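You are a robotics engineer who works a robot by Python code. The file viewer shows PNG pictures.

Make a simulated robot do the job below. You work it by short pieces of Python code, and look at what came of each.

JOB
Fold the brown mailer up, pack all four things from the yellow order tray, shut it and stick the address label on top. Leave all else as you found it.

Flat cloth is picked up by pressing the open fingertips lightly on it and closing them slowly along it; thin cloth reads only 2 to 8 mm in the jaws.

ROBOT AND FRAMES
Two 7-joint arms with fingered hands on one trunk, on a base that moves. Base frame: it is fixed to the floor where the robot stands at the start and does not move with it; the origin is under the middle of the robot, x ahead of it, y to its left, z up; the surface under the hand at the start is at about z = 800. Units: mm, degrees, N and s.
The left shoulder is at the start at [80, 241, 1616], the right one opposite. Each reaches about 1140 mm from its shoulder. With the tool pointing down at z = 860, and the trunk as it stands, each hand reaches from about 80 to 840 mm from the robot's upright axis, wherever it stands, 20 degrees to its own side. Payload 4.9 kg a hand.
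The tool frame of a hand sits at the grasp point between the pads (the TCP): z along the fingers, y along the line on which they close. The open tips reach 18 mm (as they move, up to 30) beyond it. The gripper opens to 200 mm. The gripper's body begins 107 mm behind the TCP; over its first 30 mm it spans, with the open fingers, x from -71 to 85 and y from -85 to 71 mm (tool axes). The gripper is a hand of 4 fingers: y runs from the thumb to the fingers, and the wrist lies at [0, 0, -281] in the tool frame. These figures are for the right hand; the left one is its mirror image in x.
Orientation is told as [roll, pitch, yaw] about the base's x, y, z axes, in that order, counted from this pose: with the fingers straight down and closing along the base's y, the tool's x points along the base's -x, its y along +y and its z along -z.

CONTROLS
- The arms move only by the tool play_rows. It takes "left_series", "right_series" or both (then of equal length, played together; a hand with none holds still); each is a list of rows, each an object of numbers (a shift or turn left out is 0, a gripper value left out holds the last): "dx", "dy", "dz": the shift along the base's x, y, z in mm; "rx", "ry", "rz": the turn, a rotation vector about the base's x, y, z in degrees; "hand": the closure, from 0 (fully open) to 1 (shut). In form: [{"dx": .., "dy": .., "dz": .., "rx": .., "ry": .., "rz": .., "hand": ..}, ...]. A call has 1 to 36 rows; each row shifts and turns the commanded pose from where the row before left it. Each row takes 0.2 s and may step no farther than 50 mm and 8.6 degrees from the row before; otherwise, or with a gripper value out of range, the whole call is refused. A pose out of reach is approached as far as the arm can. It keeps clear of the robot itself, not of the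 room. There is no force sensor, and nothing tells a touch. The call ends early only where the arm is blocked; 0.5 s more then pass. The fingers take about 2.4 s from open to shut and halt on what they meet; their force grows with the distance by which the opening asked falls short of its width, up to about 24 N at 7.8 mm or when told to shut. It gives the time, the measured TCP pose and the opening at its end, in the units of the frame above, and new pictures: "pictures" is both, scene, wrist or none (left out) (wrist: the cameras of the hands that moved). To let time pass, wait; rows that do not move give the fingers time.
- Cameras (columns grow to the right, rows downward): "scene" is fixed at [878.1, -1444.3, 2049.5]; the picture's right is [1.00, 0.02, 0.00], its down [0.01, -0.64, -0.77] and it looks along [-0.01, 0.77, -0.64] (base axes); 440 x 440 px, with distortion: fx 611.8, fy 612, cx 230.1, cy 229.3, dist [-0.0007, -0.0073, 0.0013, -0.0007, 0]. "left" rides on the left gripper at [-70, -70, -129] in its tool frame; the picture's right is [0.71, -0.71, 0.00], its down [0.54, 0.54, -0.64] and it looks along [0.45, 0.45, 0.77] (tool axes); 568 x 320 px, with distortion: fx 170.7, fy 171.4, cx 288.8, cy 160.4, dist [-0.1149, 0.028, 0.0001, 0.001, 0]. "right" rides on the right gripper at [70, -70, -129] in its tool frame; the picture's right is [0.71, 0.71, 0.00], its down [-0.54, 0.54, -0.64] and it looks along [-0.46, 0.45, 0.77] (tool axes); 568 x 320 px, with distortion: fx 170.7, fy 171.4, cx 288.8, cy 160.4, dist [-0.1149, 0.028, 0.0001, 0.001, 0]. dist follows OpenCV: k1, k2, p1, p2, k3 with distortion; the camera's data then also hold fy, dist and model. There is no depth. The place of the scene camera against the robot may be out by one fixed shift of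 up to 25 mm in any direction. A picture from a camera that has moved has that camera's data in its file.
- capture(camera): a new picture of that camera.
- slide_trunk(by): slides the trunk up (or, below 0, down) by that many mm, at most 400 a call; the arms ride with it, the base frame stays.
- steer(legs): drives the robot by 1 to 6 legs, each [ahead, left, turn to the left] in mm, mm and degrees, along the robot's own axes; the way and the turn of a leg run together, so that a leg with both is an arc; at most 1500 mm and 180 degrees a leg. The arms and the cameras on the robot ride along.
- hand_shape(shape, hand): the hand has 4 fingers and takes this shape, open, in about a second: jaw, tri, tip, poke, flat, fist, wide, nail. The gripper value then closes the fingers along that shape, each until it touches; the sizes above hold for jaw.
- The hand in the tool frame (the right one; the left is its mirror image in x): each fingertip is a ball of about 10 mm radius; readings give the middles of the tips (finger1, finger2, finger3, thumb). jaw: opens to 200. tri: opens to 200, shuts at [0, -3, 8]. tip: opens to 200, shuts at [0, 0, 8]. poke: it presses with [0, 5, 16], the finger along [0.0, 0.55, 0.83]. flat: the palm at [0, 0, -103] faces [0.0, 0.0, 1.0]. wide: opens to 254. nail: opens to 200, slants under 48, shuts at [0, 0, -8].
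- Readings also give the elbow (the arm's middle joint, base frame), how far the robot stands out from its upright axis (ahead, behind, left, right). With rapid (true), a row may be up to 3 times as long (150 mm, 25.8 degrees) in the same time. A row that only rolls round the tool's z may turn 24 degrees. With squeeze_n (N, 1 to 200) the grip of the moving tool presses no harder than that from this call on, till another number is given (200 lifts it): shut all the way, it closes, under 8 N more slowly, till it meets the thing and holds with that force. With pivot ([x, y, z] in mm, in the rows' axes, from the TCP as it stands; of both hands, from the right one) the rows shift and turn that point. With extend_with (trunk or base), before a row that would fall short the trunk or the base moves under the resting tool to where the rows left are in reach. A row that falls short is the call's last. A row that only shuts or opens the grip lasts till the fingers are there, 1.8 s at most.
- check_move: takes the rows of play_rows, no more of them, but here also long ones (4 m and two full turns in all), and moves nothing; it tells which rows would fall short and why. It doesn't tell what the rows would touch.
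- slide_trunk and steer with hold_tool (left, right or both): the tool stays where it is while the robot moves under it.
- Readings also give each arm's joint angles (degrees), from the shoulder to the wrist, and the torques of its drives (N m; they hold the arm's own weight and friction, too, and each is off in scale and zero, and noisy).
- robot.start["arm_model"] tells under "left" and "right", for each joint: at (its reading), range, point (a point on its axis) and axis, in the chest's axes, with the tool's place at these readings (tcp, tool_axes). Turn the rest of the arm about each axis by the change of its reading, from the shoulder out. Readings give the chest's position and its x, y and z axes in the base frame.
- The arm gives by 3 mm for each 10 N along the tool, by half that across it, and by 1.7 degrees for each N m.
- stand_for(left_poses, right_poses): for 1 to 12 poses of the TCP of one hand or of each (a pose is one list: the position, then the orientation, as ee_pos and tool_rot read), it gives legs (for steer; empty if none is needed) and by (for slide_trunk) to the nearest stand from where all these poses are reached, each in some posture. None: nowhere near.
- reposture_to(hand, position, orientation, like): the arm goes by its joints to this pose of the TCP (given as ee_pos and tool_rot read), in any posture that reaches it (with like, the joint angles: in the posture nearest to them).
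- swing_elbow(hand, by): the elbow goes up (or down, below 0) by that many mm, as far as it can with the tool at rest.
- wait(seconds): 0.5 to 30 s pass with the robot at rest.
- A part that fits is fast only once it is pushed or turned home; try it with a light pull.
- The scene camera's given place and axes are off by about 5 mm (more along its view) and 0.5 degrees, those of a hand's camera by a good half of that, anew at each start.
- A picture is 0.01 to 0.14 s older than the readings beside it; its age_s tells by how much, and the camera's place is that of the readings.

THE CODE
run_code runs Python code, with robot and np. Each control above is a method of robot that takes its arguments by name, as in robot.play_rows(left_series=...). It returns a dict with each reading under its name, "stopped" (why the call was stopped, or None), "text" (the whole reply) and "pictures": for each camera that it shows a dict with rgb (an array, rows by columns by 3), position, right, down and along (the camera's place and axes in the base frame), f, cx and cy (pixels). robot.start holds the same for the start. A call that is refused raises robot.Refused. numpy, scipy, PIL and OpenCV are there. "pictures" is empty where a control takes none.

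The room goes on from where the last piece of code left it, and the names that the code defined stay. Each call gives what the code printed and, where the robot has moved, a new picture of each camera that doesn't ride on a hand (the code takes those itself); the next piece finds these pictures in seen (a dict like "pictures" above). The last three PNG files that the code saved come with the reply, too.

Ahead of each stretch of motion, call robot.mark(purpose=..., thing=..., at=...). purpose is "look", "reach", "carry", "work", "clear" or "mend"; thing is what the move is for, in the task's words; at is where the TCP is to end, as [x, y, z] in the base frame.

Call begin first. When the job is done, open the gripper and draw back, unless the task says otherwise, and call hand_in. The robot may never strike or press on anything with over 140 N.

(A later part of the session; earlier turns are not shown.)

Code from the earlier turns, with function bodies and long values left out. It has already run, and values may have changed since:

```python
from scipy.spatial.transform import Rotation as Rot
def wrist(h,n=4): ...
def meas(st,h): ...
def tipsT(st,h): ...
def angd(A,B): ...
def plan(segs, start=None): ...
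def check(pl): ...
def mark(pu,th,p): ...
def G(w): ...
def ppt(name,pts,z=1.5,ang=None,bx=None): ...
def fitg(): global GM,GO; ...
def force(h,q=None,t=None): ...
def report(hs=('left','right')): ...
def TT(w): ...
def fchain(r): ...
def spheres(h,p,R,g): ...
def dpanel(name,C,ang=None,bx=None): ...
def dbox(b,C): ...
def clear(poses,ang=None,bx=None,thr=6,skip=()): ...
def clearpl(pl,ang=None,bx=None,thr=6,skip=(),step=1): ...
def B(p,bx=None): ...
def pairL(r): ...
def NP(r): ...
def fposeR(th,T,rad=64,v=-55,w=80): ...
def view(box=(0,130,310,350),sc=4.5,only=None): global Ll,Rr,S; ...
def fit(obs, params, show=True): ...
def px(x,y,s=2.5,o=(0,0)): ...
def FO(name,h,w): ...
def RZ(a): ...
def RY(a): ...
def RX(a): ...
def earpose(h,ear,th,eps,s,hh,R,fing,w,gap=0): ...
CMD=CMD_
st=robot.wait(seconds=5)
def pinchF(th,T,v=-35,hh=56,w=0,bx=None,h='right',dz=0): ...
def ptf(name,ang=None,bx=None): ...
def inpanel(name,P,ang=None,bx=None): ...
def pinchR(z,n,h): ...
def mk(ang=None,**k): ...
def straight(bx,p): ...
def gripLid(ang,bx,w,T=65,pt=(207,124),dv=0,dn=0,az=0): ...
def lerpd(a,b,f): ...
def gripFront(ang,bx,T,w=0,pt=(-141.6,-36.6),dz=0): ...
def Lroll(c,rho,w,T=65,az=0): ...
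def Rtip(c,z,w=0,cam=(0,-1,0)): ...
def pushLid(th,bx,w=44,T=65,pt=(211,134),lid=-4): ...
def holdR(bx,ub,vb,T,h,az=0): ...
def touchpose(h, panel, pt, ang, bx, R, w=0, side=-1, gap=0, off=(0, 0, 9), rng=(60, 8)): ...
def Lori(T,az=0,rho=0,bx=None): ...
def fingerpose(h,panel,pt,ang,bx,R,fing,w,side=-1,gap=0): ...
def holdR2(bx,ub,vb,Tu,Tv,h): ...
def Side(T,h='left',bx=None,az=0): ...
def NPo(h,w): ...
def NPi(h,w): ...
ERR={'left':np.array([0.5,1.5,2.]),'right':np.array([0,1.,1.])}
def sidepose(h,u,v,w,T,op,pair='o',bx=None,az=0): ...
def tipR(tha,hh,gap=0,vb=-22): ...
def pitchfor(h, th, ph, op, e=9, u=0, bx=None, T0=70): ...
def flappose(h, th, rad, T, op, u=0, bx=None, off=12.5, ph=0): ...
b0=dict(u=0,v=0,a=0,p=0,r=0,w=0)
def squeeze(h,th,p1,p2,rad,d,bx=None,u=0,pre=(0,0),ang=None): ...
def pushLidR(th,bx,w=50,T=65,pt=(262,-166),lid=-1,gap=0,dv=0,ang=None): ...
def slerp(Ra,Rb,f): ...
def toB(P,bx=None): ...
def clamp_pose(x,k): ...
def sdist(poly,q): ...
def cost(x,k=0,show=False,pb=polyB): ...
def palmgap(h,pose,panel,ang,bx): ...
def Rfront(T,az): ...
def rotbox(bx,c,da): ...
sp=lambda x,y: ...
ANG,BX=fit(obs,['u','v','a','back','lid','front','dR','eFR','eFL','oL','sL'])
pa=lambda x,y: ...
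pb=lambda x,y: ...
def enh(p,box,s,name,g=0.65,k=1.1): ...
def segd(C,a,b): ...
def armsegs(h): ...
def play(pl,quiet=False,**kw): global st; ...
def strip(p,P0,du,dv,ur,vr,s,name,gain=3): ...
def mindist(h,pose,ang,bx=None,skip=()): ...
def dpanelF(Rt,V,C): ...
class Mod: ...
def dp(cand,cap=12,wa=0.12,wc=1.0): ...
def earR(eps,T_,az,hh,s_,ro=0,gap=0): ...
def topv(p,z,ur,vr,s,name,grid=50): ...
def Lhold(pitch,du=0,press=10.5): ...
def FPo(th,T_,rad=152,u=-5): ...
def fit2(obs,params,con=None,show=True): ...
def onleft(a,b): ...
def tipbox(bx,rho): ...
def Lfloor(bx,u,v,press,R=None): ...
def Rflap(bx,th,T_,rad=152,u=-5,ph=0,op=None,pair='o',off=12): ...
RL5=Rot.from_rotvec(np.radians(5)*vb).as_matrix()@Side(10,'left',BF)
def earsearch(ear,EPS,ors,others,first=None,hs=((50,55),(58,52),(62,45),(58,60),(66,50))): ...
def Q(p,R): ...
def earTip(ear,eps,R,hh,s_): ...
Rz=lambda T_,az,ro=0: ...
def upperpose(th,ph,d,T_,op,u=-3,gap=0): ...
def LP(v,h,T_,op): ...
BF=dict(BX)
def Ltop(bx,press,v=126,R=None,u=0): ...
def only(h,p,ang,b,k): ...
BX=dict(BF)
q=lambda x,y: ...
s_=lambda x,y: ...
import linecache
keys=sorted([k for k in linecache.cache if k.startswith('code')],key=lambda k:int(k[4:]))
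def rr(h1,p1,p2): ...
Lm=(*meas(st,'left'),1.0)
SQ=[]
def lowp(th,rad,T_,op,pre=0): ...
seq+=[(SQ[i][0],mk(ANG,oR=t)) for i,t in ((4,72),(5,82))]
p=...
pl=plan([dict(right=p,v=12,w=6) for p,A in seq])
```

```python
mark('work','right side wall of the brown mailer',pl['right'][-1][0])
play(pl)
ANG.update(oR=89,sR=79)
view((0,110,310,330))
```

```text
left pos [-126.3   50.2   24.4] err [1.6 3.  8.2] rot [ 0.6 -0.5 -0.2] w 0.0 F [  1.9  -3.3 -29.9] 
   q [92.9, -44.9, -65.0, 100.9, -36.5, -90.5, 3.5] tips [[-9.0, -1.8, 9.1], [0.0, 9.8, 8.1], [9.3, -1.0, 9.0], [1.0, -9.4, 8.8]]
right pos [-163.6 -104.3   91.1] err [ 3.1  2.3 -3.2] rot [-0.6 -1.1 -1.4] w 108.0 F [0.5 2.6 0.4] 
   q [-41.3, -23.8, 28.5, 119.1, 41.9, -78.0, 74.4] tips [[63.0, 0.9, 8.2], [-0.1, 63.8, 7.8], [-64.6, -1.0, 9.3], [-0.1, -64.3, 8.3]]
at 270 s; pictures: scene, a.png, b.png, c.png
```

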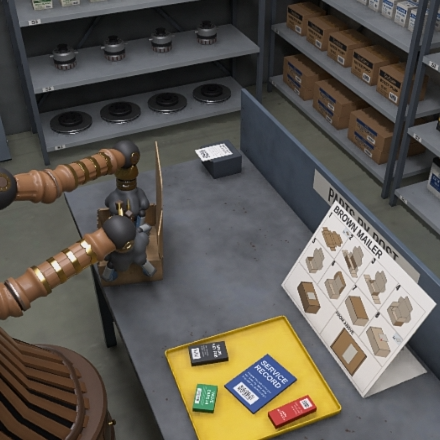

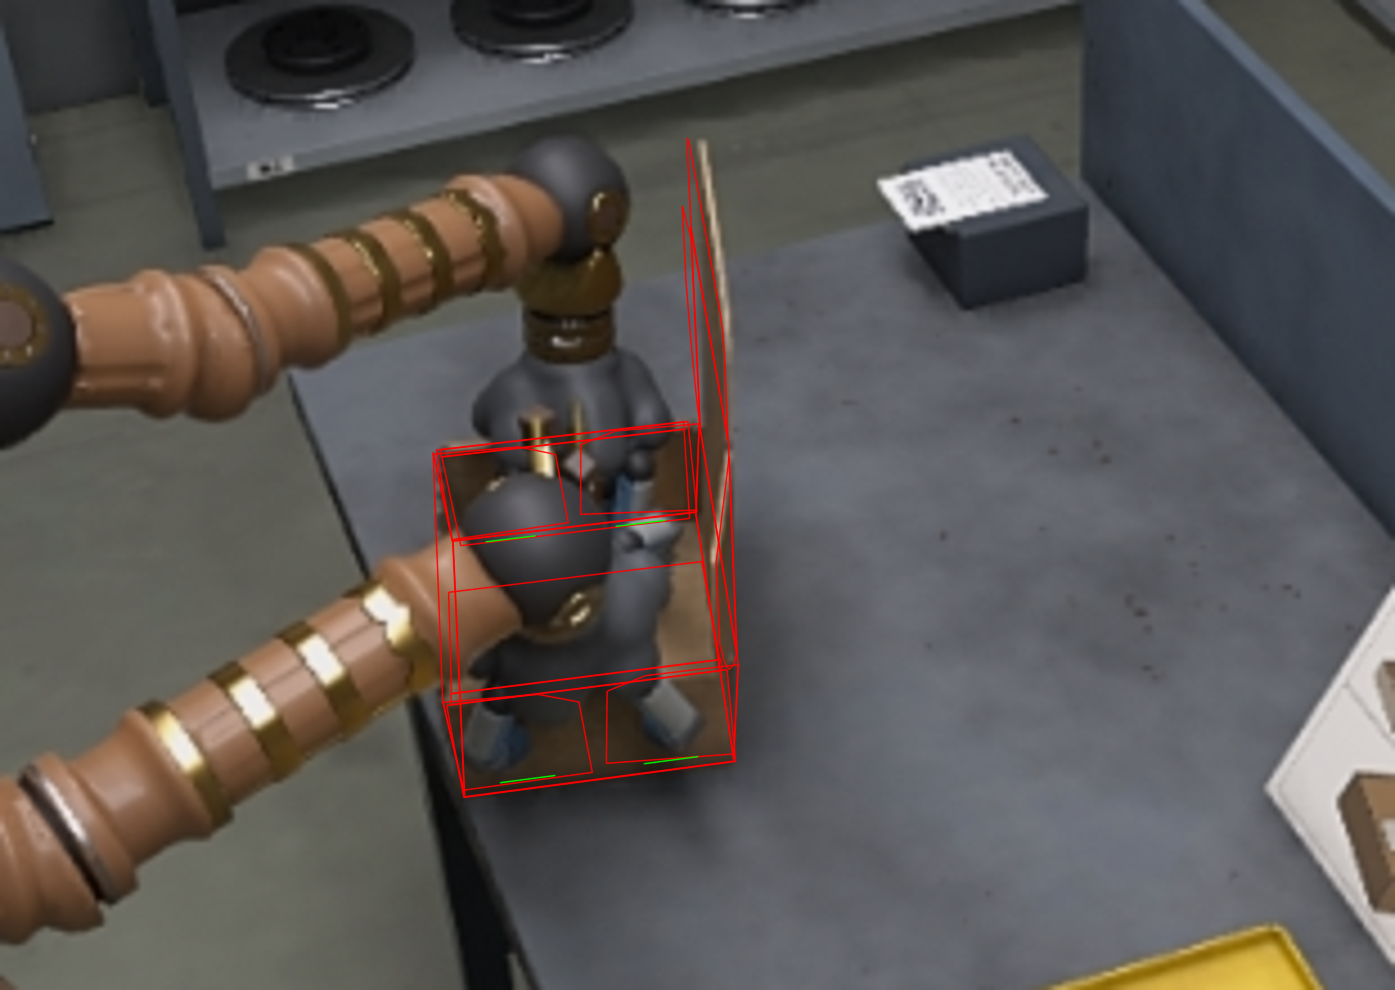

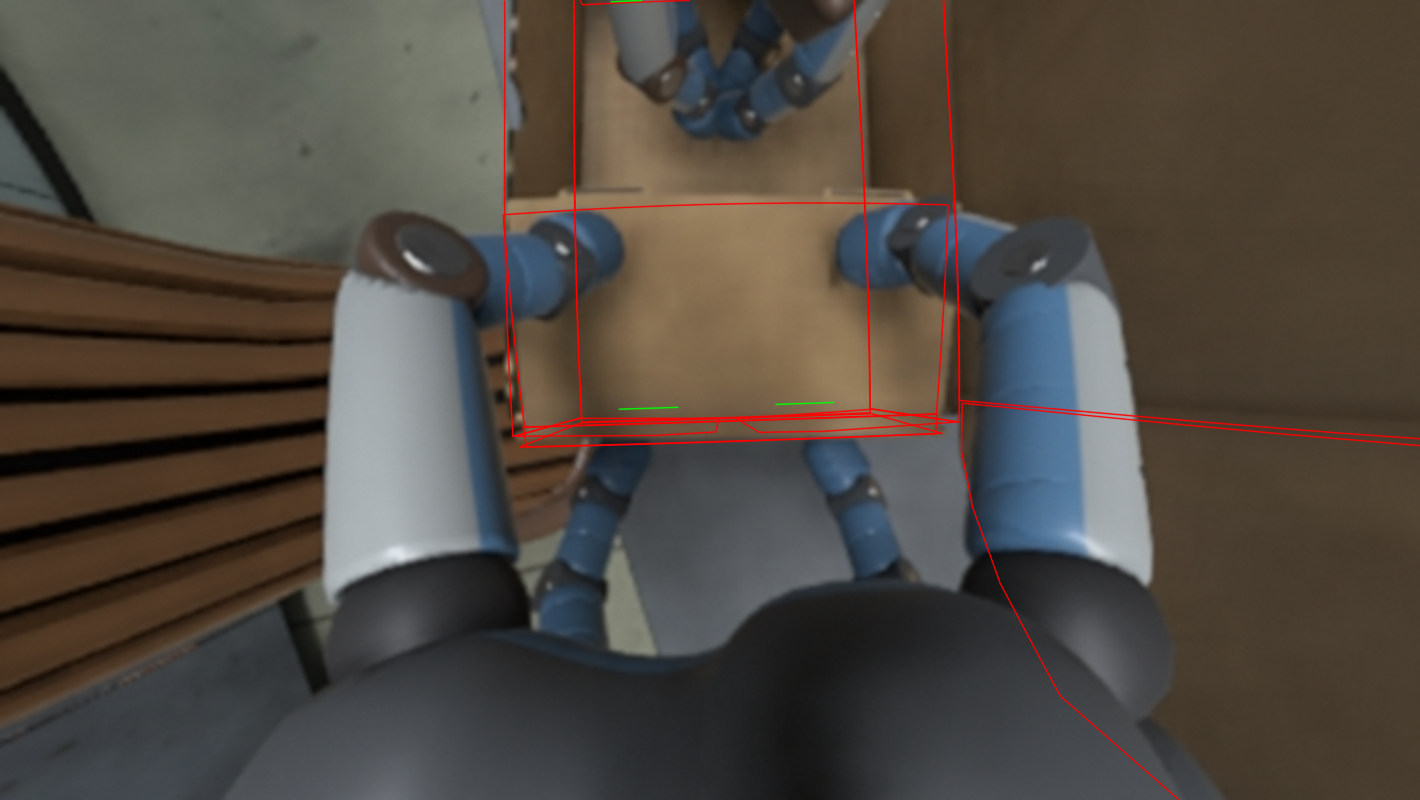

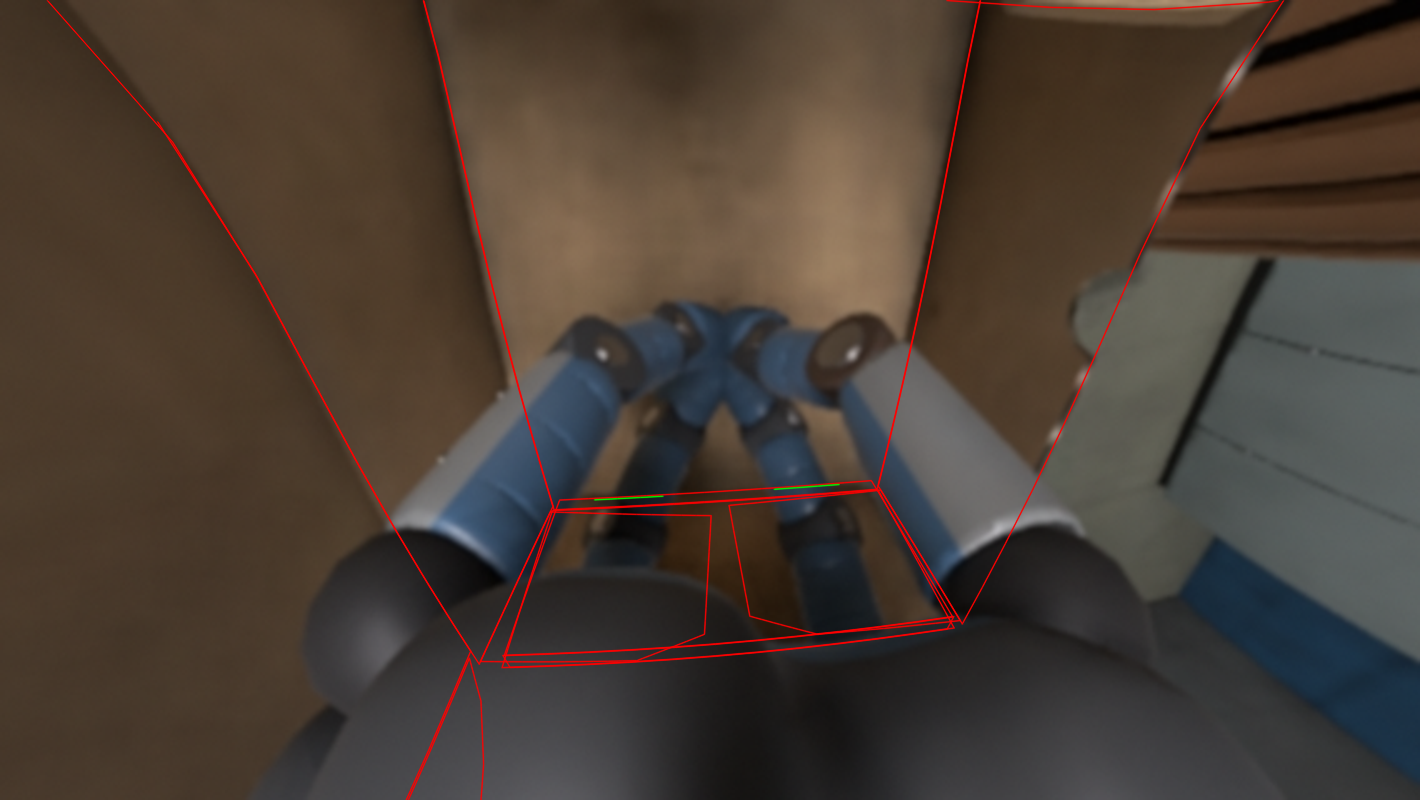

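```python
Rr=wrist('right',8)
enh(Rr,(170,50,290,200),8,'a.png'); enh(Rr,(310,50,430,200),8,'b.png')
print([np.round(toB(t),1) for t in tipsT(st,'right')])
```

```text
[array([ 43.7, -72.1, 111.6]), array([  42.9, -144.1,   59. ]), array([ -48.4, -140.7,   55.9]), array([-46.9, -68.6, 110.4])]
at 270 s; pictures: a.png, b.png
```

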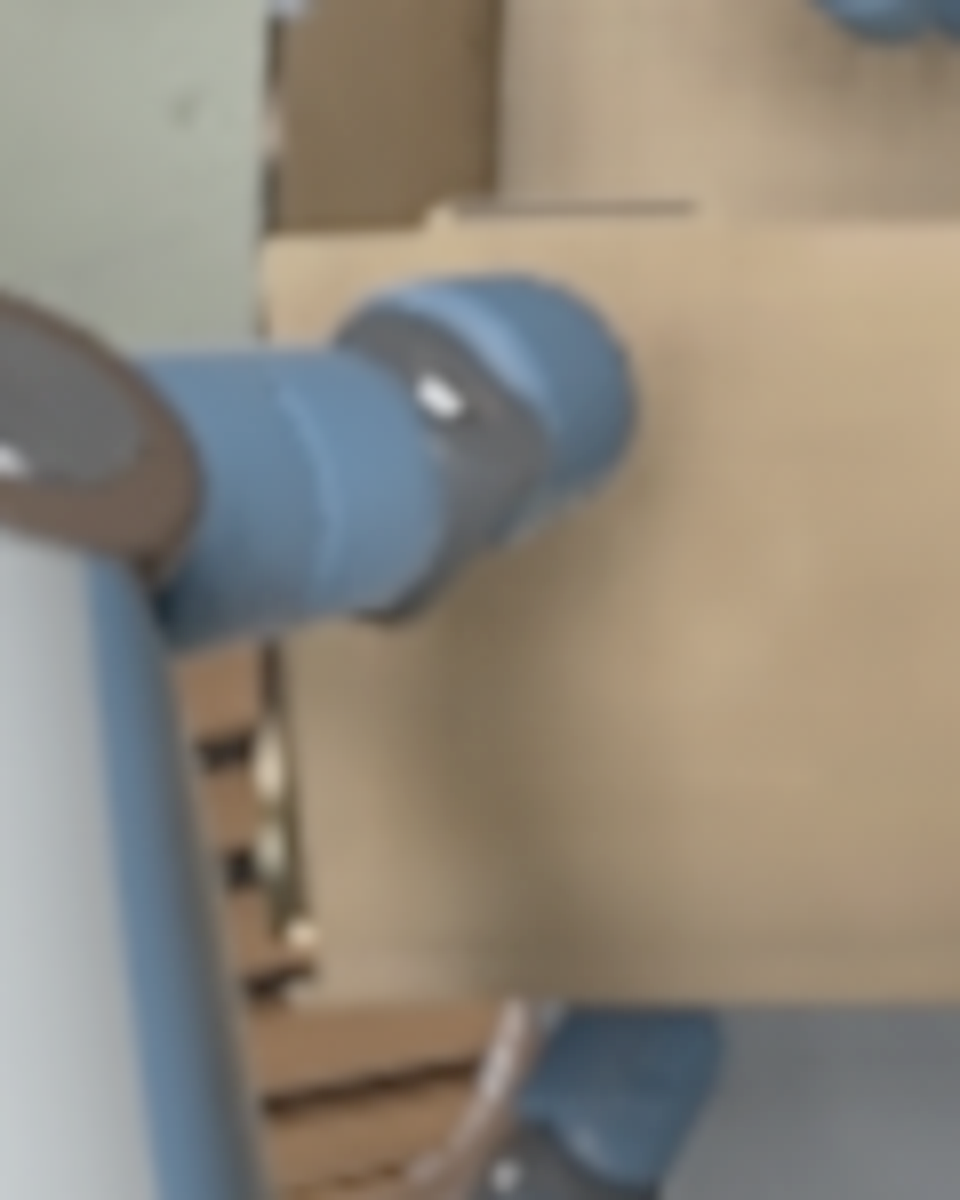

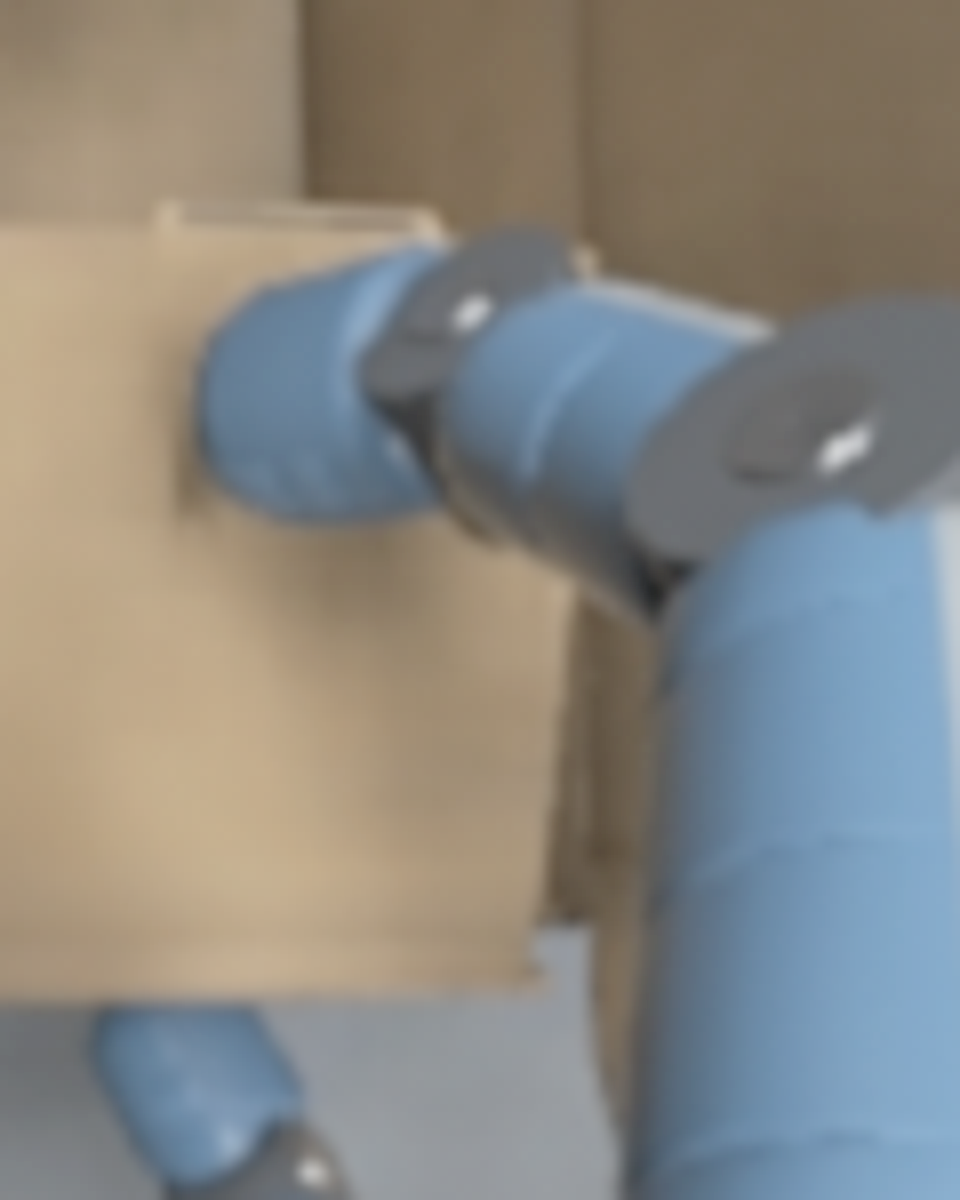

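```python
ERR['right']=np.array([-3,-2,3.5])
RC=Rot.from_rotvec(np.radians([0.4,0.9,1.3])).as_matrix()
def sq(ph,rad,d,th=90.5,u=-1,bx=None):
    p,A,T_,op=squeeze('right',th,min(ph,92),max(ph-92,0),rad,d,bx or BX,u=u)
    return (p[0],RC@p[1],p[2]),A,T_,op
seq=[sq(90,55,65),sq(105,54,65),sq(120,53,65)]
for p,A,T_,op in seq: print(round(T_),round(op),rr(0,Lm,p),only('right',p,A,BF,['dR','lid','back','front']))
pl=plan([dict(right=p,v=8,w=5) for p,A,T_,op in seq]); check(pl)
mark('work','right inner wall of the brown mailer',pl['right'][-1][0])
play(pl,squeeze_n=200)
ANG.update(oR=90,sR=92,iR=28)
print([np.round(toB(t),1) for t in tipsT(st,'right')])
view((0,110,310,330))
```

```text
26 102 (41.0, 'cam', 'f11') (15.3, 'body', 'dR')
17 96 (35.6, 'cam', 'f10') (16.7, 'f20', 'dR')
7 88 (14.0, 'cam', 'cam') (15.3, 'f20', 'dR')
right 7 rows: every row is in reach
right fingertips at the last pose, as now bent (base frame): [[628.0, -107.0, 866.0], [646.0, -194.0, 854.0], [558.0, -212.0, 852.0], [539.0, -124.0, 865.0]]
left pos [-126.3   50.2   24.4] err [1.6 3.  8.2] rot [ 0.6 -0.4 -0.2] w 0.0 F [  2.4  -3.8 -29.4] 
   q [92.8, -44.9, -65.0, 100.9, -36.6, -90.5, 3.5] tips [[-9.0, -1.8, 9.1], [0.0, 9.8, 8.1], [9.3, -1.0, 9.0], [1.0, -9.4, 8.8]]
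right pos [-160.7  -99.5   68.3] err [ 3.6  1.7 -2.6] rot [-0.3 -1.7 -0.7] w 79.0 F [-0.1  5.4 -2.7] 
   q [-49.8, -12.6, 24.4, 116.4, 10.5, -99.5, 85.7] tips [[41.8, -1.9, 4.5], [-1.1, 47.4, 7.1], [-44.4, 0.9, 6.2], [0.3, -45.0, 6.4]]
[array([ 27.5, -74.4,  68.3]), array([  32.9, -138.6,   57.2]), array([ -30.6, -137.2,   57.5]), array([-32.3, -73.7,  65.7])]
at 272 s; pictures: scene, a.png, b.png, c.png
```

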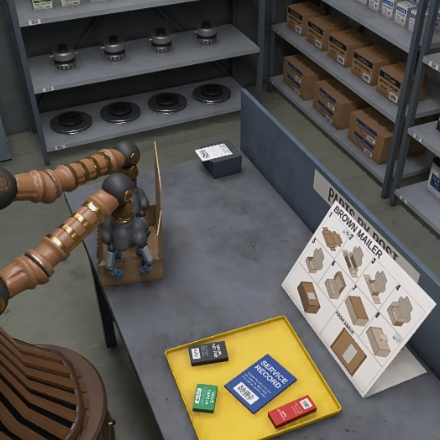

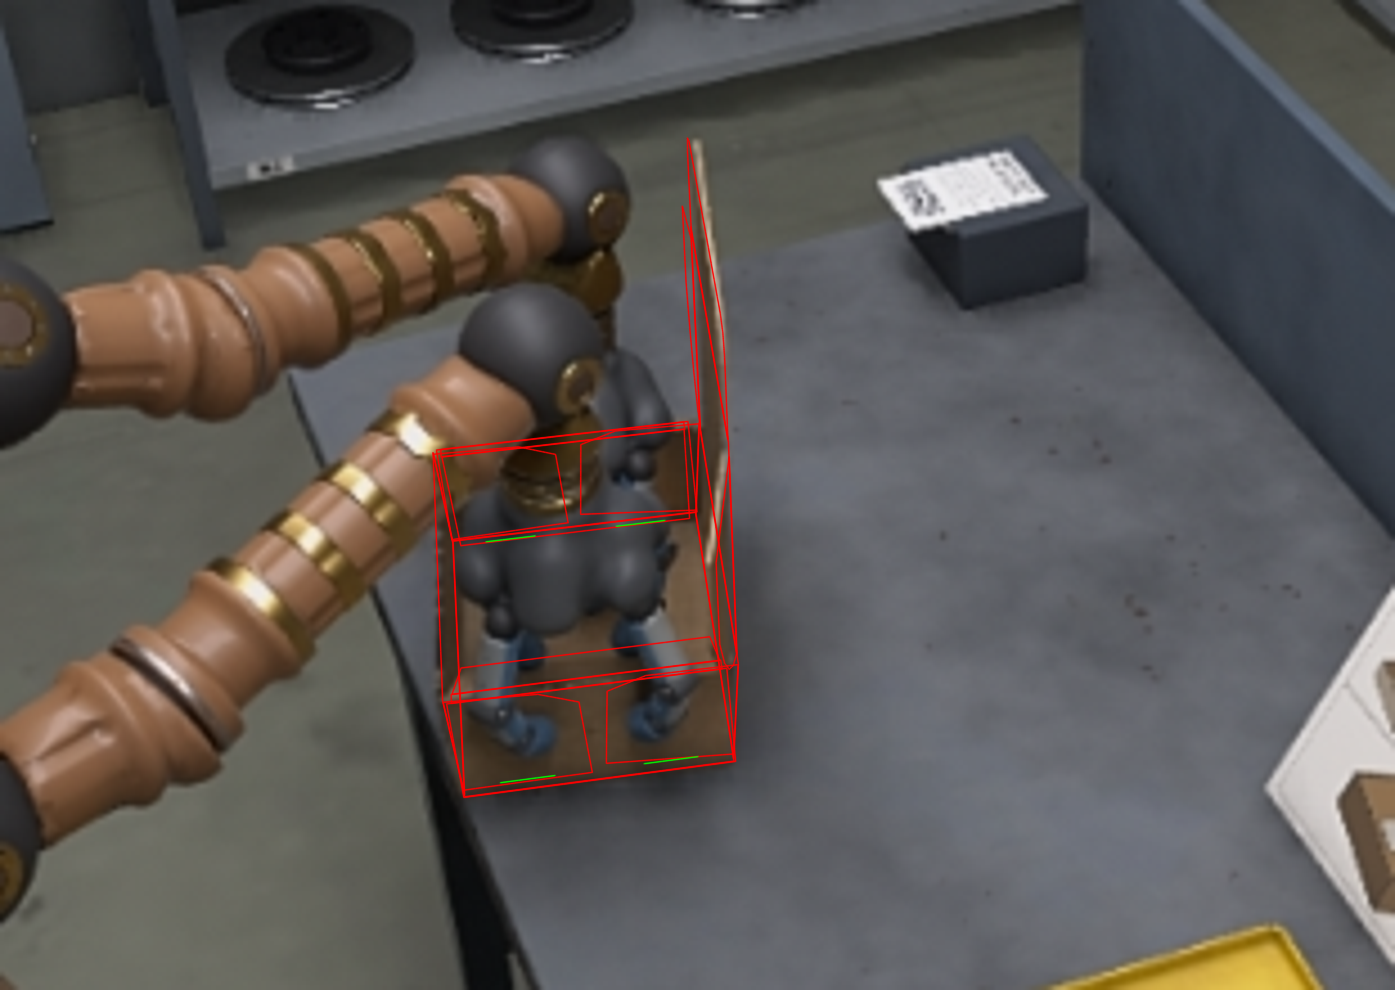

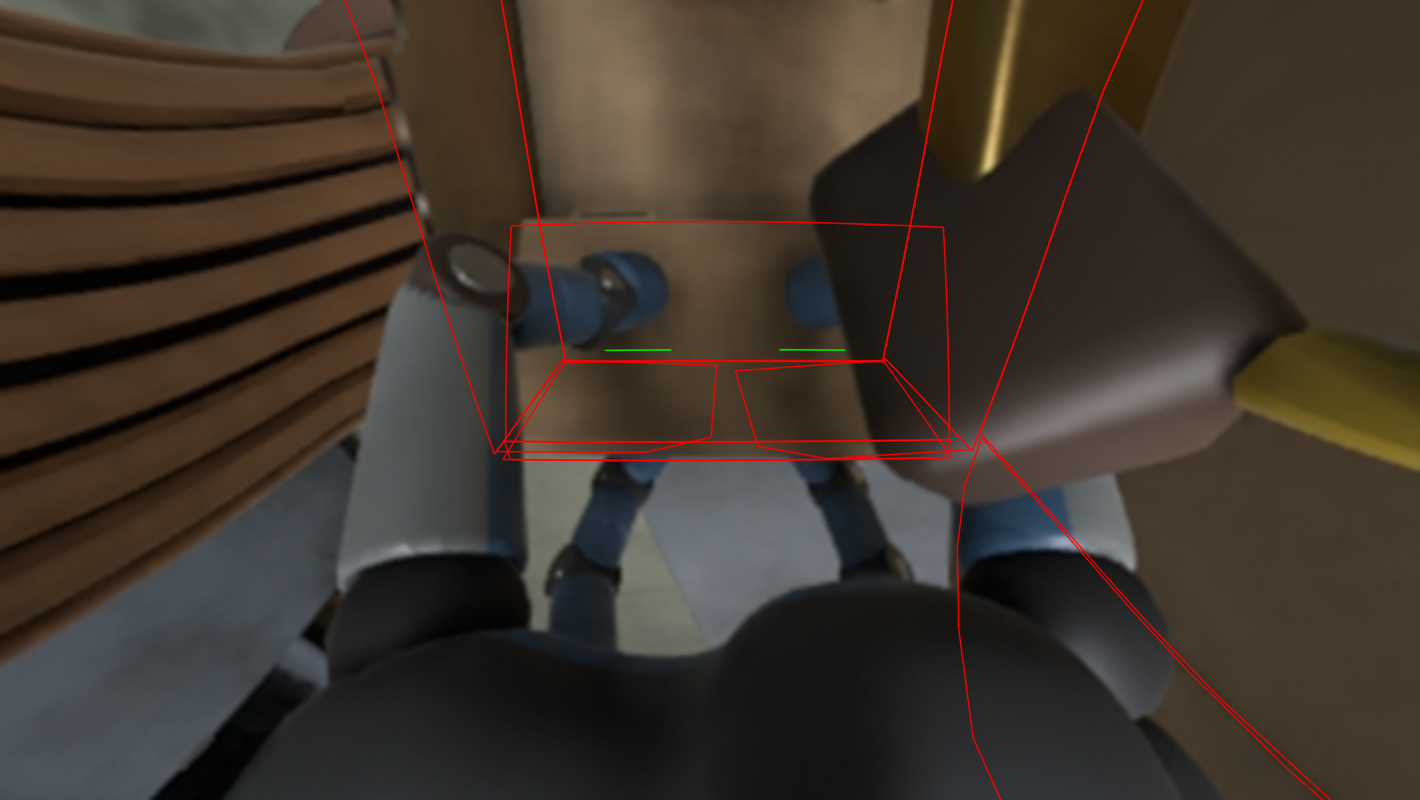

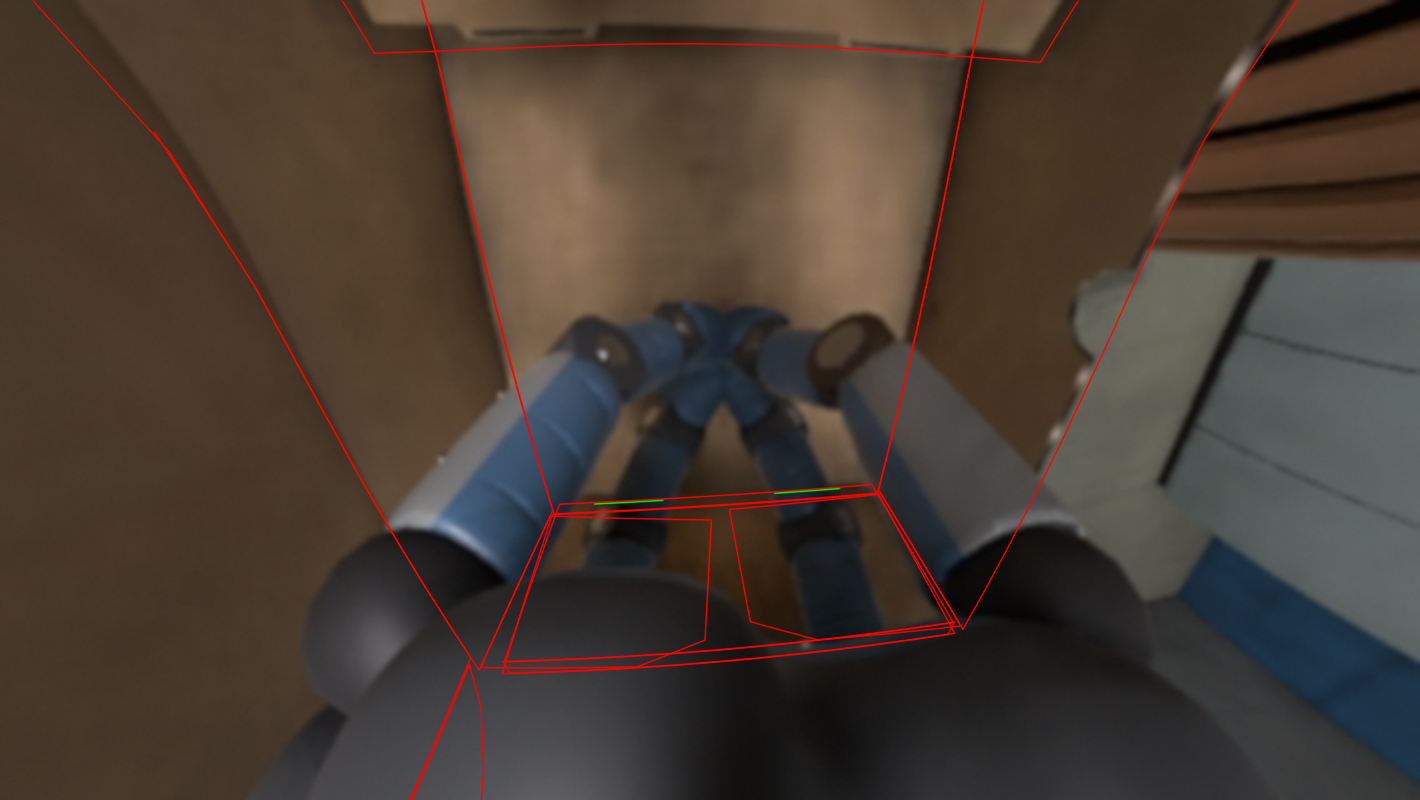

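```python
Rm=(*meas(st,'right'),G(79)); Lm=(*meas(st,'left'),1.0)
for h,m in (('left',Lm),('right',Rm)):
    C,r,nm=spheres(h,*m)
    print(h,[(n,np.round(toB(c)).tolist(),round(float(x))) for c,x,n in zip(C,r,nm) if n in('cam','stalk','wrist')])
print(rr(0,Lm,Rm))
def Lpose(u,v,h,T_,pitch,spin):
    R=RZ(BF['a'])@RX(-T_)@RY(pitch)@RZ(-BF['a'])@Side(0,'left',BF)@RZ(spin)
    return (B([u,v,h],BF),R,1.0)
print(np.round(RZ(-BF['a'])@Lpose(0,0,0,13,5,0)[1][:,2],3),np.round(RZ(-BF['a'])@RL5[:,2],3),angd(Lpose(0,0,0,13,5,0)[1],RL5))
for cand in [(-2,46,30,13,5,0),(-10,52,40,13,0,0),(-14,60,55,13,0,0),(-14,75,80,13,0,0),(-14,90,105,13,0,0),(-10,54,40,15,0,15),(-10,54,40,15,0,-15),(-12,66,60,15,0,-25),(-12,66,60,15,0,25),(-10,100,125,13,0,0),(-10,120,130,13,0,0)]:
    p=Lpose(*cand); print(cand,rr(0,p,Rm),only('left',p,ANG,BF,['iL','sL','front','back','lid','iR']))
```

```text
left [('wrist', [12.0, 74.0, 182.0], 52), ('wrist', [15.0, 80.0, 221.0], 36), ('wrist', [18.0, 86.0, 255.0], 36), ('wrist', [22.0, 93.0, 301.0], 45), ('cam', [11.0, -31.0, 172.0], 15), ('cam', [12.0, -4.0, 180.0], 15), ('cam', [12.0, 23.0, 188.0], 15)]
right [('wrist', [-2.0, -127.0, 227.0], 52), ('wrist', [-3.0, -132.0, 267.0], 36), ('wrist', [-3.0, -137.0, 301.0], 36), ('wrist', [-4.0, -143.0, 347.0], 45), ('cam', [-3.0, -23.0, 214.0], 15), ('cam', [-3.0, -49.0, 223.0], 15), ('cam', [-3.0, -76.0, 232.0], 15)]
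(11.2, 'cam', 'cam')
[-0.1 -0.2 -1. ] [-0.1 -0.2 -1. ] 3.16008288731308
(-2, 46, 30, 13, 5, 0) (4.1, 'cam', 'cam') (6.2, 'f30', 'iL')
(-10, 52, 40, 13, 0, 0) (-7.3, 'cam', 'cam') (1.9, 'f30', 'iL')
(-14, 60, 55, 13, 0, 0) (-12.0, 'cam', 'cam') (-2.5, 'f20', 'iL')
(-14, 75, 80, 13, 0, 0) (5.6, 'cam', 'cam') (4.2, 'f31', 'sL')
(-14, 90, 105, 13, 0, 0) (32.6, 'cam', 'cam') (12.7, 'f32', 'sL')
(-10, 54, 40, 15, 0, 15) (11.6, 'cam', 'cam') (-10.5, 'f30', 'iL')
(-10, 54, 40, 15, 0, -15) (2.0, 'cam', 'cam') (-10.5, 'f20', 'iL')
(-12, 66, 60, 15, 0, -25) (18.2, 'cam', 'cam') (-10.5, 'f21', 'sL')
(-12, 66, 60, 15, 0, 25) (31.8, 'cam', 'cam') (-10.5, 'f31', 'sL')
(-10, 100, 125, 13, 0, 0) (53.5, 'cam', 'cam') (23.9, 'f2tip', 'sL')
(-10, 120, 130, 13, 0, 0) (70.8, 'cam', 'cam') (25.2, 'f2tip', 'sL')
at 272 s; pictures: none, as the robot has not moved
```

```python
from scipy.optimize import minimize
def clr(p): return min(rr(0,p,Rm)[0],only('left',p,ANG,BF,['iL','sL','front','back','lid','iR','dL'])[0])
def interp(p,q,f): return (p[0]*(1-f)+q[0]*f,slerp(p[1],q[1],f),p[2]*(1-f)+q[2]*f)
start=Lm
best=[]
rng=np.random.default_rng(0)
endp=Lpose(0,70,125,13,3,20)
for k in range(1500):
    c1=(rng.uniform(-5,14),rng.uniform(36,52),rng.uniform(29,36),rng.uniform(8,15),rng.uniform(2,8),rng.uniform(5,25))
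    c2=(rng.uniform(-5,14),rng.uniform(40,65),70,rng.uniform(8,18),rng.uniform(0,8),rng.uniform(10,30))
    p1,p2=Lpose(*c1),Lpose(*c2)
    m=min(clr(p1),clr(p2))
    if m<6: continue
    m=min(m,clr(interp(start,p1,.5)),clr(interp(p1,p2,.33)),clr(interp(p1,p2,.66)),clr(interp(p2,endp,.4)))
    best.append((m,np.round(c1,1),np.round(c2,1)))
best.sort(key=lambda x:-x[0])
for b_ in best[:6]: print(b_)
```

```text
at 272 s; pictures: none, as the robot has not moved
```

```python
print(np.round(toB(Lm[0]),1),rr(0,Lm,Rm),only('left',Lm,ANG,BF,['iL','sL']),only('left',Lm,ANG,BF,['iR']),only('left',Lm,ANG,BF,['lid','back']))
for cand in [(4,40,30,12,5,15),(8,38,32,12,5,20),(10,36,36,12,3,25),(10,38,50,12,3,25),(10,42,70,12,3,25),(10,50,90,12,3,25),(5,70,125,12,3,25),(10,30,50,12,3,35),(10,35,70,12,3,35),(-10,35,50,12,3,-25),(-10,35,70,12,3,-30)]:
    p=Lpose(*cand); print(cand,rr(0,p,Rm),only('left',p,ANG,BF,['iL','sL']),only('left',p,ANG,BF,['front','back','lid','iR','dL']))
```

```text
[-1.4 47.7 24.4] (11.2, 'cam', 'cam') (8.2, 'f20', 'iL') (57.5, 'f10', 'iR') (15.3, 'body', 'lid')
(4, 40, 30, 12, 5, 15) (2.3, 'cam', 'cam') (3.4, 'f30', 'iL') (11.0, 'body', 'lid')
(8, 38, 32, 12, 5, 20) (0.9, 'cam', 'cam') (3.1, 'f30', 'iL') (8.2, 'body', 'lid')
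(10, 36, 36, 12, 3, 25) (1.0, 'cam', 'cam') (3.8, 'f30', 'iL') (7.4, 'f20', 'back')
(10, 38, 50, 12, 3, 25) (-4.2, 'cam', 'cam') (2.5, 'f30', 'iL') (8.7, 'f20', 'lid')
(10, 42, 70, 12, 3, 25) (-5.9, 'cam', 'cam') (10.5, 'f30', 'sL') (9.5, 'f20', 'lid')
(10, 50, 90, 12, 3, 25) (7.3, 'cam', 'cam') (20.6, 'f31', 'sL') (10.3, 'f20', 'lid')
(5, 70, 125, 12, 3, 25) (34.4, 'f10', 'cam') (36.3, 'f31', 'sL') (16.6, 'f20', 'lid')
(10, 30, 50, 12, 3, 35) (2.3, 'cam', 'cam') (7.7, 'f30', 'iL') (5.9, 'f20', 'lid')
(10, 35, 70, 12, 3, 35) (8.0, 'cam', 'cam') (12.0, 'f30', 'sL') (6.6, 'f20', 'lid')
(-10, 35, 50, 12, 3, -25) (9.5, 'cam', 'cam') (6.0, 'f20', 'iL') (10.3, 'f30', 'front')
(-10, 35, 70, 12, 3, -30) (3.2, 'body', 'cam') (12.1, 'f20', 'sL') (21.9, 'f31', 'front')
at 272 s; pictures: none, as the robot has not moved
```

```python
best=[]
for k in range(700):
    c1=(rng.uniform(-34,-18),rng.uniform(40,50),rng.uniform(28,31),rng.uniform(10,15),rng.uniform(-6,2),rng.uniform(-10,0))
    c2=(rng.uniform(-36,-20),rng.uniform(46,62),68,rng.uniform(10,18),rng.uniform(-8,0),rng.uniform(-14,0))
    p1,p2=Lpose(*c1),Lpose(*c2); endp=Lpose(-20,105,125,13,-3,-5)
    m=min(clr(p1),clr(p2))
    if m<5: continue
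    m=min(m,clr(interp(start,p1,.5)),clr(interp(p1,p2,.33)),clr(interp(p1,p2,.66)),clr(interp(p2,endp,.3)),clr(interp(p2,endp,.6)))
    best.append((m,np.round(c1,1),np.round(c2,1)))
best.sort(key=lambda x:-x[0])
for b_ in best[:6]: print(b_)
```

```text
(-0.0, array([-21.6,  40.7,  29.6,  14.4,  -2.1,  -2.4]), array([-25.4,  56.9,  68. ,  12.4,  -6.6,  -1.6]))
at 272 s; pictures: none, as the robot has not moved
```

```python
for cand in [(-22,44,29,13,-2,-3),(-25,48,45,13,-4,-3),(-25,56,68,13,-5,-3),(-22,72,90,13,-4,-3),(-20,90,110,13,-3,-3)]:
    p=Lpose(*cand); print(cand,rr(0,p,Rm),only('left',p,ANG,BF,['iL','sL']),only('left',p,ANG,BF,['front','back','lid','iR','dL']))
for ph,rad,d in ((120,45,65),(122,38,66),(125,34,66),(130,30,66),(140,26,66)):
    p,A,T_,op=sq(ph,rad,d); pr=(p[0]-ERR['right'],p[1],G(op-6))
    print(ph,rad,round(T_),round(op),[rr(0,Lpose(*c),pr)[0] for c in [(-1,48,24,13,5,0),(-1,50,45,13,4,0),(-1,56,68,13,3,0),(0,72,90,13,3,0),(0,90,110,13,3,0)]],only('right',pr,A,BF,['sR']),only('right',pr,A,BF,['dR','table']))
print([only('left',Lpose(*c),ANG,BF,['iL','sL','lid']) for c in [(-1,48,24,13,5,0),(-1,48,45,13,4,0),(-1,54,68,13,3,0),(0,68,90,13,3,0),(0,90,110,13,3,0)]])
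```

```text
(-22, 44, 29, 13, -2, -3) (6.8, 'cam', 'cam') (6.2, 'f20', 'iL') (4.2, 'f30', 'front')
(-25, 48, 45, 13, -4, -3) (0.3, 'cam', 'cam') (4.1, 'f20', 'iL') (0.2, 'f30', 'front')
(-25, 56, 68, 13, -5, -3) (0.3, 'cam', 'cam') (9.3, 'f30', 'sL') (7.3, 'f30', 'front')
(-22, 72, 90, 13, -4, -3) (14.7, 'cam', 'cam') (12.9, 'f21', 'sL') (24.8, 'f31', 'front')
(-20, 90, 110, 13, -3, -3) (38.0, 'cam', 'cam') (16.9, 'f32', 'sL') (39.8, 'f31', 'front')
120 45 13 90 [14.8, -2.0, -4.0, 19.1, 45.2] (17.4, 'f21', 'sR') (17.5, 'f20', 'dR')
122 38 16 92 [17.8, 4.0, 4.8, 27.3, 53.1] (22.9, 'f21', 'sR') (17.7, 'body', 'dR')
125 34 17 91 [18.0, 5.9, 8.7, 31.6, 57.4] (26.0, 'f21', 'sR') (16.8, 'body', 'dR')
130 30 17 87 [15.7, 5.5, 11.1, 34.9, 61.0] (29.1, 'f21', 'sR') (16.4, 'body', 'dR')
140 26 15 78 [7.8, 0.7, 11.4, 37.1, 63.7] (31.9, 'f21', 'sR') (16.8, 'body', 'dR')
[(3.9, 'f30', 'iL'), (6.4, 'f30', 'iL'), (9.7, 'f20', 'sL'), (15.3, 'f21', 'sL'), (16.2, 'f22', 'sL')]
at 272 s; pictures: none, as the robot has not moved
```

```python
for ph,rad,d in ((120,36,66),(120,30,66),(116,34,66)):
    p,A,T_,op=sq(ph,rad,d); pr=(p[0]-ERR['right'],p[1],G(op-6))
    for path in ([(2,46,32,14,5,4),(4,48,45,15,4,7),(5,56,68,15,3,9),(4,72,90,14,3,9),(0,90,110,13,3,5)],[(-6,46,32,14,2,-3),(-12,48,45,15,0,-6),(-14,56,68,15,-2,-8),(-12,72,90,14,-2,-8),(-5,90,110,13,0,-5)]):
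        print(ph,rad,round(T_),round(op),[rr(0,Lpose(*c),pr)[0] for c in path],[only('left',Lpose(*c),ANG,BF,['iL','sL','lid','back','front'])[0] for c in path])
```

```text
120 36 19 94 [16.6, 12.7, 18.2, 36.8, 58.0] [2.4, -0.3, 3.2, 9.8, 16.6]
120 36 19 94 [16.5, 12.6, 17.9, 36.3, 57.9] [4.0, 0.3, 3.4, 10.0, 15.9]
120 30 23 97 [25.5, 23.4, 29.6, 47.4, 68.0] [2.4, -0.3, 3.2, 9.8, 16.6]
120 30 23 97 [25.3, 23.3, 29.3, 47.0, 67.9] [4.0, 0.3, 3.4, 10.0, 15.9]
116 34 22 99 [26.4, 23.2, 27.7, 44.7, 64.9] [2.4, -0.3, 3.2, 9.8, 16.6]
116 34 22 99 [26.3, 23.2, 27.5, 44.2, 64.7] [4.0, 0.3, 3.4, 10.0, 15.9]
at 272 s; pictures: none, as the robot has not moved
```

```python
def chk(c,pr=None):
    p=Lpose(*c); return rr(0,p,pr or Rm),only('left',p,ANG,BF,['iL','sL']),only('left',p,ANG,BF,['front','back','lid','iR','dL'])
for c in [(-1,48,26,12,4,0),(-1,49,26,9,3,-15),(-1,49,26,6,2,-30),(-1,49,26,5,1,-45),(-1,49,26,6,1,-60),(-1,49,26,9,1,-75),(-1,48,26,12,1,-90)]:
    print(c,chk(c))
Lf=Lpose(-1,48,24,13,1,-90)
for ph,rad,d in ((135,48,65),(148,40,66),(160,32,66),(170,27,66),(178,24,65)):
    p,A,T_,op=sq(ph,rad,d); pr=(p[0]-ERR['right'],p[1],G(op-4))
    print(ph,rad,round(T_),round(op),np.round(toB(pr[0])),rr(0,Lf,pr),only('right',pr,A,BF,['sR']),only('right',pr,A,BF,['dR','table','base','back','lid','front']))
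```

```text
(-1, 48, 26, 12, 4, 0) ((8.4, 'cam', 'cam'), (5.1, 'f30', 'iL'), (16.6, 'body', 'lid'))
(-1, 49, 26, 9, 3, -15) ((18.7, 'cam', 'f10'), (-2.1, 'f20', 'iL'), (20.4, 'body', 'lid'))
(-1, 49, 26, 6, 2, -30) ((16.0, 'cam', 'f10'), (-6.2, 'f20', 'iL'), (14.1, 'f30', 'front'))
(-1, 49, 26, 5, 1, -45) ((20.6, 'body', 'cam'), (-7.8, 'f20', 'iL'), (8.0, 'cam', 'lid'))
(-1, 49, 26, 6, 1, -60) ((24.7, 'body', 'cam'), (-6.3, 'f20', 'iL'), (-8.2, 'cam', 'lid'))
(-1, 49, 26, 9, 1, -75) ((27.3, 'body', 'cam'), (-2.4, 'f20', 'iL'), (-14.3, 'cam', 'lid'))
(-1, 48, 26, 12, 1, -90) ((30.3, 'body', 'cam'), (5.5, 'f20', 'iL'), (-10.6, 'cam', 'lid'))
135 48 1 78 [  -1. -108.   58.] (10.4, 'body', 'cam') (12.8, 'f21', 'sR') (15.2, 'f20', 'dR')
148 40 -2 66 [  -1. -112.   49.] (2.4, 'body', 'cam') (16.3, 'f21', 'sR') (18.2, 'f20', 'dR')
160 32 -1 53 [  -1. -117.   41.] (6.4, 'body', 'cam') (21.6, 'f21', 'sR') (18.7, 'f1tip', 'base')
170 27 -1 40 [  -1. -121.   36.] (11.4, 'body', 'cam') (26.1, 'f21', 'sR') (14.3, 'f1tip', 'base')
178 24 1 29 [  -1. -126.   34.] (21.4, 'body', 'cam') (28.1, 'th1', 'sR') (12.8, 'f1tip', 'base')
at 272 s; pictures: none, as the robot has not moved
```

```python
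for c in [(-1,46,27,11,4,0),(0,41,27,8,3,15),(0,38,27,7,3,30),(0,37,27,7,3,45),(0,38,27,7,3,60),(0,42,27,9,3,75),(0,48,27,13,3,90)]:
    print(c,chk(c))
Lf=Lpose(0,50,24,14,3,90); print(chk((0,50,24,14,3,90)))
for ph,rad,d in ((135,45,65),(148,36,66),(160,29,66),(170,25,66),(178,23,65)):
    p,A,T_,op=sq(ph,rad,d); pr=(p[0]-ERR['right'],p[1],G(op-4))
    print(ph,rad,round(T_),round(op),np.round(toB(pr[0])),rr(0,Lf,pr),only('right',pr,A,BF,['sR']),only('right',pr,A,BF,['dR','table','base','back','lid','front']))
```

```text
(-1, 46, 27, 11, 4, 0) ((8.4, 'cam', 'cam'), (8.1, 'f30', 'iL'), (16.7, 'body', 'lid'))
(0, 41, 27, 8, 3, 15) ((4.3, 'cam', 'cam'), (6.4, 'f30', 'iL'), (19.6, 'body', 'lid'))
(0, 38, 27, 7, 3, 30) ((13.5, 'cam', 'th0'), (3.9, 'f30', 'iL'), (15.0, 'f20', 'back'))
(0, 37, 27, 7, 3, 45) ((15.6, 'body', 'cam'), (2.8, 'f30', 'iL'), (13.0, 'f20', 'back'))
(0, 38, 27, 7, 3, 60) ((15.8, 'body', 'cam'), (4.2, 'f30', 'iL'), (15.5, 'f20', 'back'))
(0, 42, 27, 9, 3, 75) ((25.0, 'body', 'cam'), (4.9, 'f30', 'iL'), (19.4, 'body', 'lid'))
(0, 48, 27, 13, 3, 90) ((32.1, 'body', 'cam'), (4.2, 'th0', 'iL'), (18.0, 'body', 'lid'))
((37.3, 'body', 'cam'), (0.6, 'th0', 'iL'), (17.8, 'body', 'lid'))
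135 45 3 78 [  -1. -109.   57.] (21.5, 'body', 'cam') (15.3, 'f21', 'sR') (16.5, 'f20', 'dR')
148 36 2 67 [  -1. -112.   47.] (17.3, 'body', 'cam') (20.4, 'f21', 'sR') (19.9, 'f20', 'dR')
160 29 2 53 [  -1. -117.   40.] (20.1, 'body', 'cam') (25.3, 'f21', 'sR') (18.6, 'f2tip', 'base')
170 25 2 40 [  -1. -122.   35.] (23.3, 'body', 'cam') (29.0, 'f21', 'sR') (14.2, 'f1tip', 'base')
178 23 3 29 [  -1. -126.   34.] (30.5, 'body', 'cam') (26.8, 'th1', 'sR') (12.8, 'f1tip', 'base')
at 272 s; pictures: none, as the robot has not moved
```

```python
WP=[(-1,45,26.5,7,4,2),(0,41,26.5,3,3,15),(0,37,26.5,4,3,30),(0,35,26.5,6,3,45),(0,37,26.5,7,3,60),(0,42,26.5,9,3,75),(0,46,26.5,12,3,90)]
for c in WP: print(c,chk(c))
eL=np.array([-2,-2,3.0])
def Lc(c,dz=0): p=Lpose(*c); return (p[0]+eL+[0,0,dz],p[1],1.0)
up=(CMD['left'][0]+[0,0,10.5],CMD['left'][1],1.0)
pl=plan([dict(left=up,v=11)]+[dict(left=Lc(c),w=8.2) for c in WP]+[dict(left=Lc(WP[-1],-14),v=7)])
check(pl); print(np.round(toB(CMD['left'][0]),1),[np.round(toB(p[0]),1).tolist() for p in pl['left']])
```

```text
(-1, 45, 26.5, 7, 4, 2) ((6.2, 'cam', 'cam'), (11.8, 'f30', 'iL'), (16.7, 'body', 'lid'))
(0, 41, 26.5, 3, 3, 15) ((4.7, 'cam', 'cam'), (10.3, 'f30', 'iL'), (19.5, 'body', 'lid'))
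(0, 37, 26.5, 4, 3, 30) ((4.2, 'cam', 'th0'), (7.0, 'f30', 'iL'), (15.1, 'f20', 'back'))
(0, 35, 26.5, 6, 3, 45) ((13.2, 'wrist', 'cam'), (5.5, 'f30', 'iL'), (13.0, 'f20', 'back'))
(0, 37, 26.5, 7, 3, 60) ((15.6, 'body', 'cam'), (5.2, 'f30', 'iL'), (15.4, 'f20', 'back'))
(0, 42, 26.5, 9, 3, 75) ((25.4, 'body', 'cam'), (4.9, 'f30', 'iL'), (19.4, 'body', 'lid'))
(0, 46, 26.5, 12, 3, 90) ((29.1, 'body', 'cam'), (7.2, 'th0', 'iL'), (18.0, 'body', 'lid'))
left 16 rows: every row is in reach
left fingertips at the last pose, as now bent (base frame): [[560.0, -23.0, 806.0], [573.0, -21.0, 806.0], [570.0, -8.0, 802.0], [557.0, -10.0, 803.0]]
[-2.3 44.4 16.2] [[-2.3, 44.4, 26.7], [-2.5, 42.6, 29.5], [-2.0, 40.6, 29.5], [-1.5, 38.6, 29.5], [-1.5, 36.6, 29.5], [-1.5, 34.6, 29.5], [-1.5, 33.6, 29.5], [-1.5, 32.6, 29.5], [-1.5, 33.6, 29.5], [-1.5, 34.6, 29.5], [-1.5, 37.1, 29.5], [-1.5, 39.6, 29.5], [-1.5, 41.6, 29.5], [-1.5, 43.6, 29.5], [-1.5, 43.6, 22.5], [-1.5, 43.6, 15.5]]
at 272 s; pictures: scene
```

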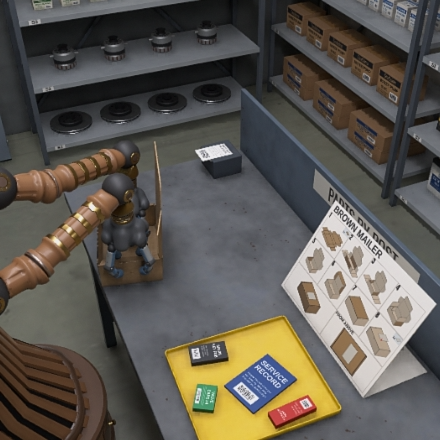

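```python
mark('work','brown mailer, hold its floor',pl['left'][-1][0])
play(pl)
print([np.round(toB(t),1) for t in tipsT(st,'right')])
view((0,110,310,330))
```

```text
left pos [-126.2   47.7   25.8] err [ 1.3  1.5 10.3] rot [-0.2 -0.2 -0.2] w 0.0 F [  2.8  -1.  -31. ] 
   q [75.3, -21.1, -71.5, 101.8, -9.5, -101.3, -63.8] tips [[-8.5, 0.5, 8.9], [-1.3, 9.9, 9.2], [9.6, 1.0, 9.2], [-0.1, -9.3, 9.1]]
right pos [-162.2  -98.5   67.1] err [ 2.1  2.7 -3.8] rot [-0.3 -1.5 -0.7] w 87.8 F [-0.5  0.6 -0.3] 
   q [-49.8, -12.5, 24.4, 116.2, 10.8, -99.4, 85.7] tips [[53.0, -0.4, 7.9], [-0.1, 54.1, 7.4], [-53.5, 0.4, 7.3], [0.0, -53.0, 7.8]]
[array([ 34.9, -66.5,  64.6]), array([  36.7, -142. ,   55.2]), array([ -39.1, -142.5,   54.5]), array([-39.8, -67.5,  63.9])]
at 276 s; pictures: scene, a.png, b.png, c.png
```

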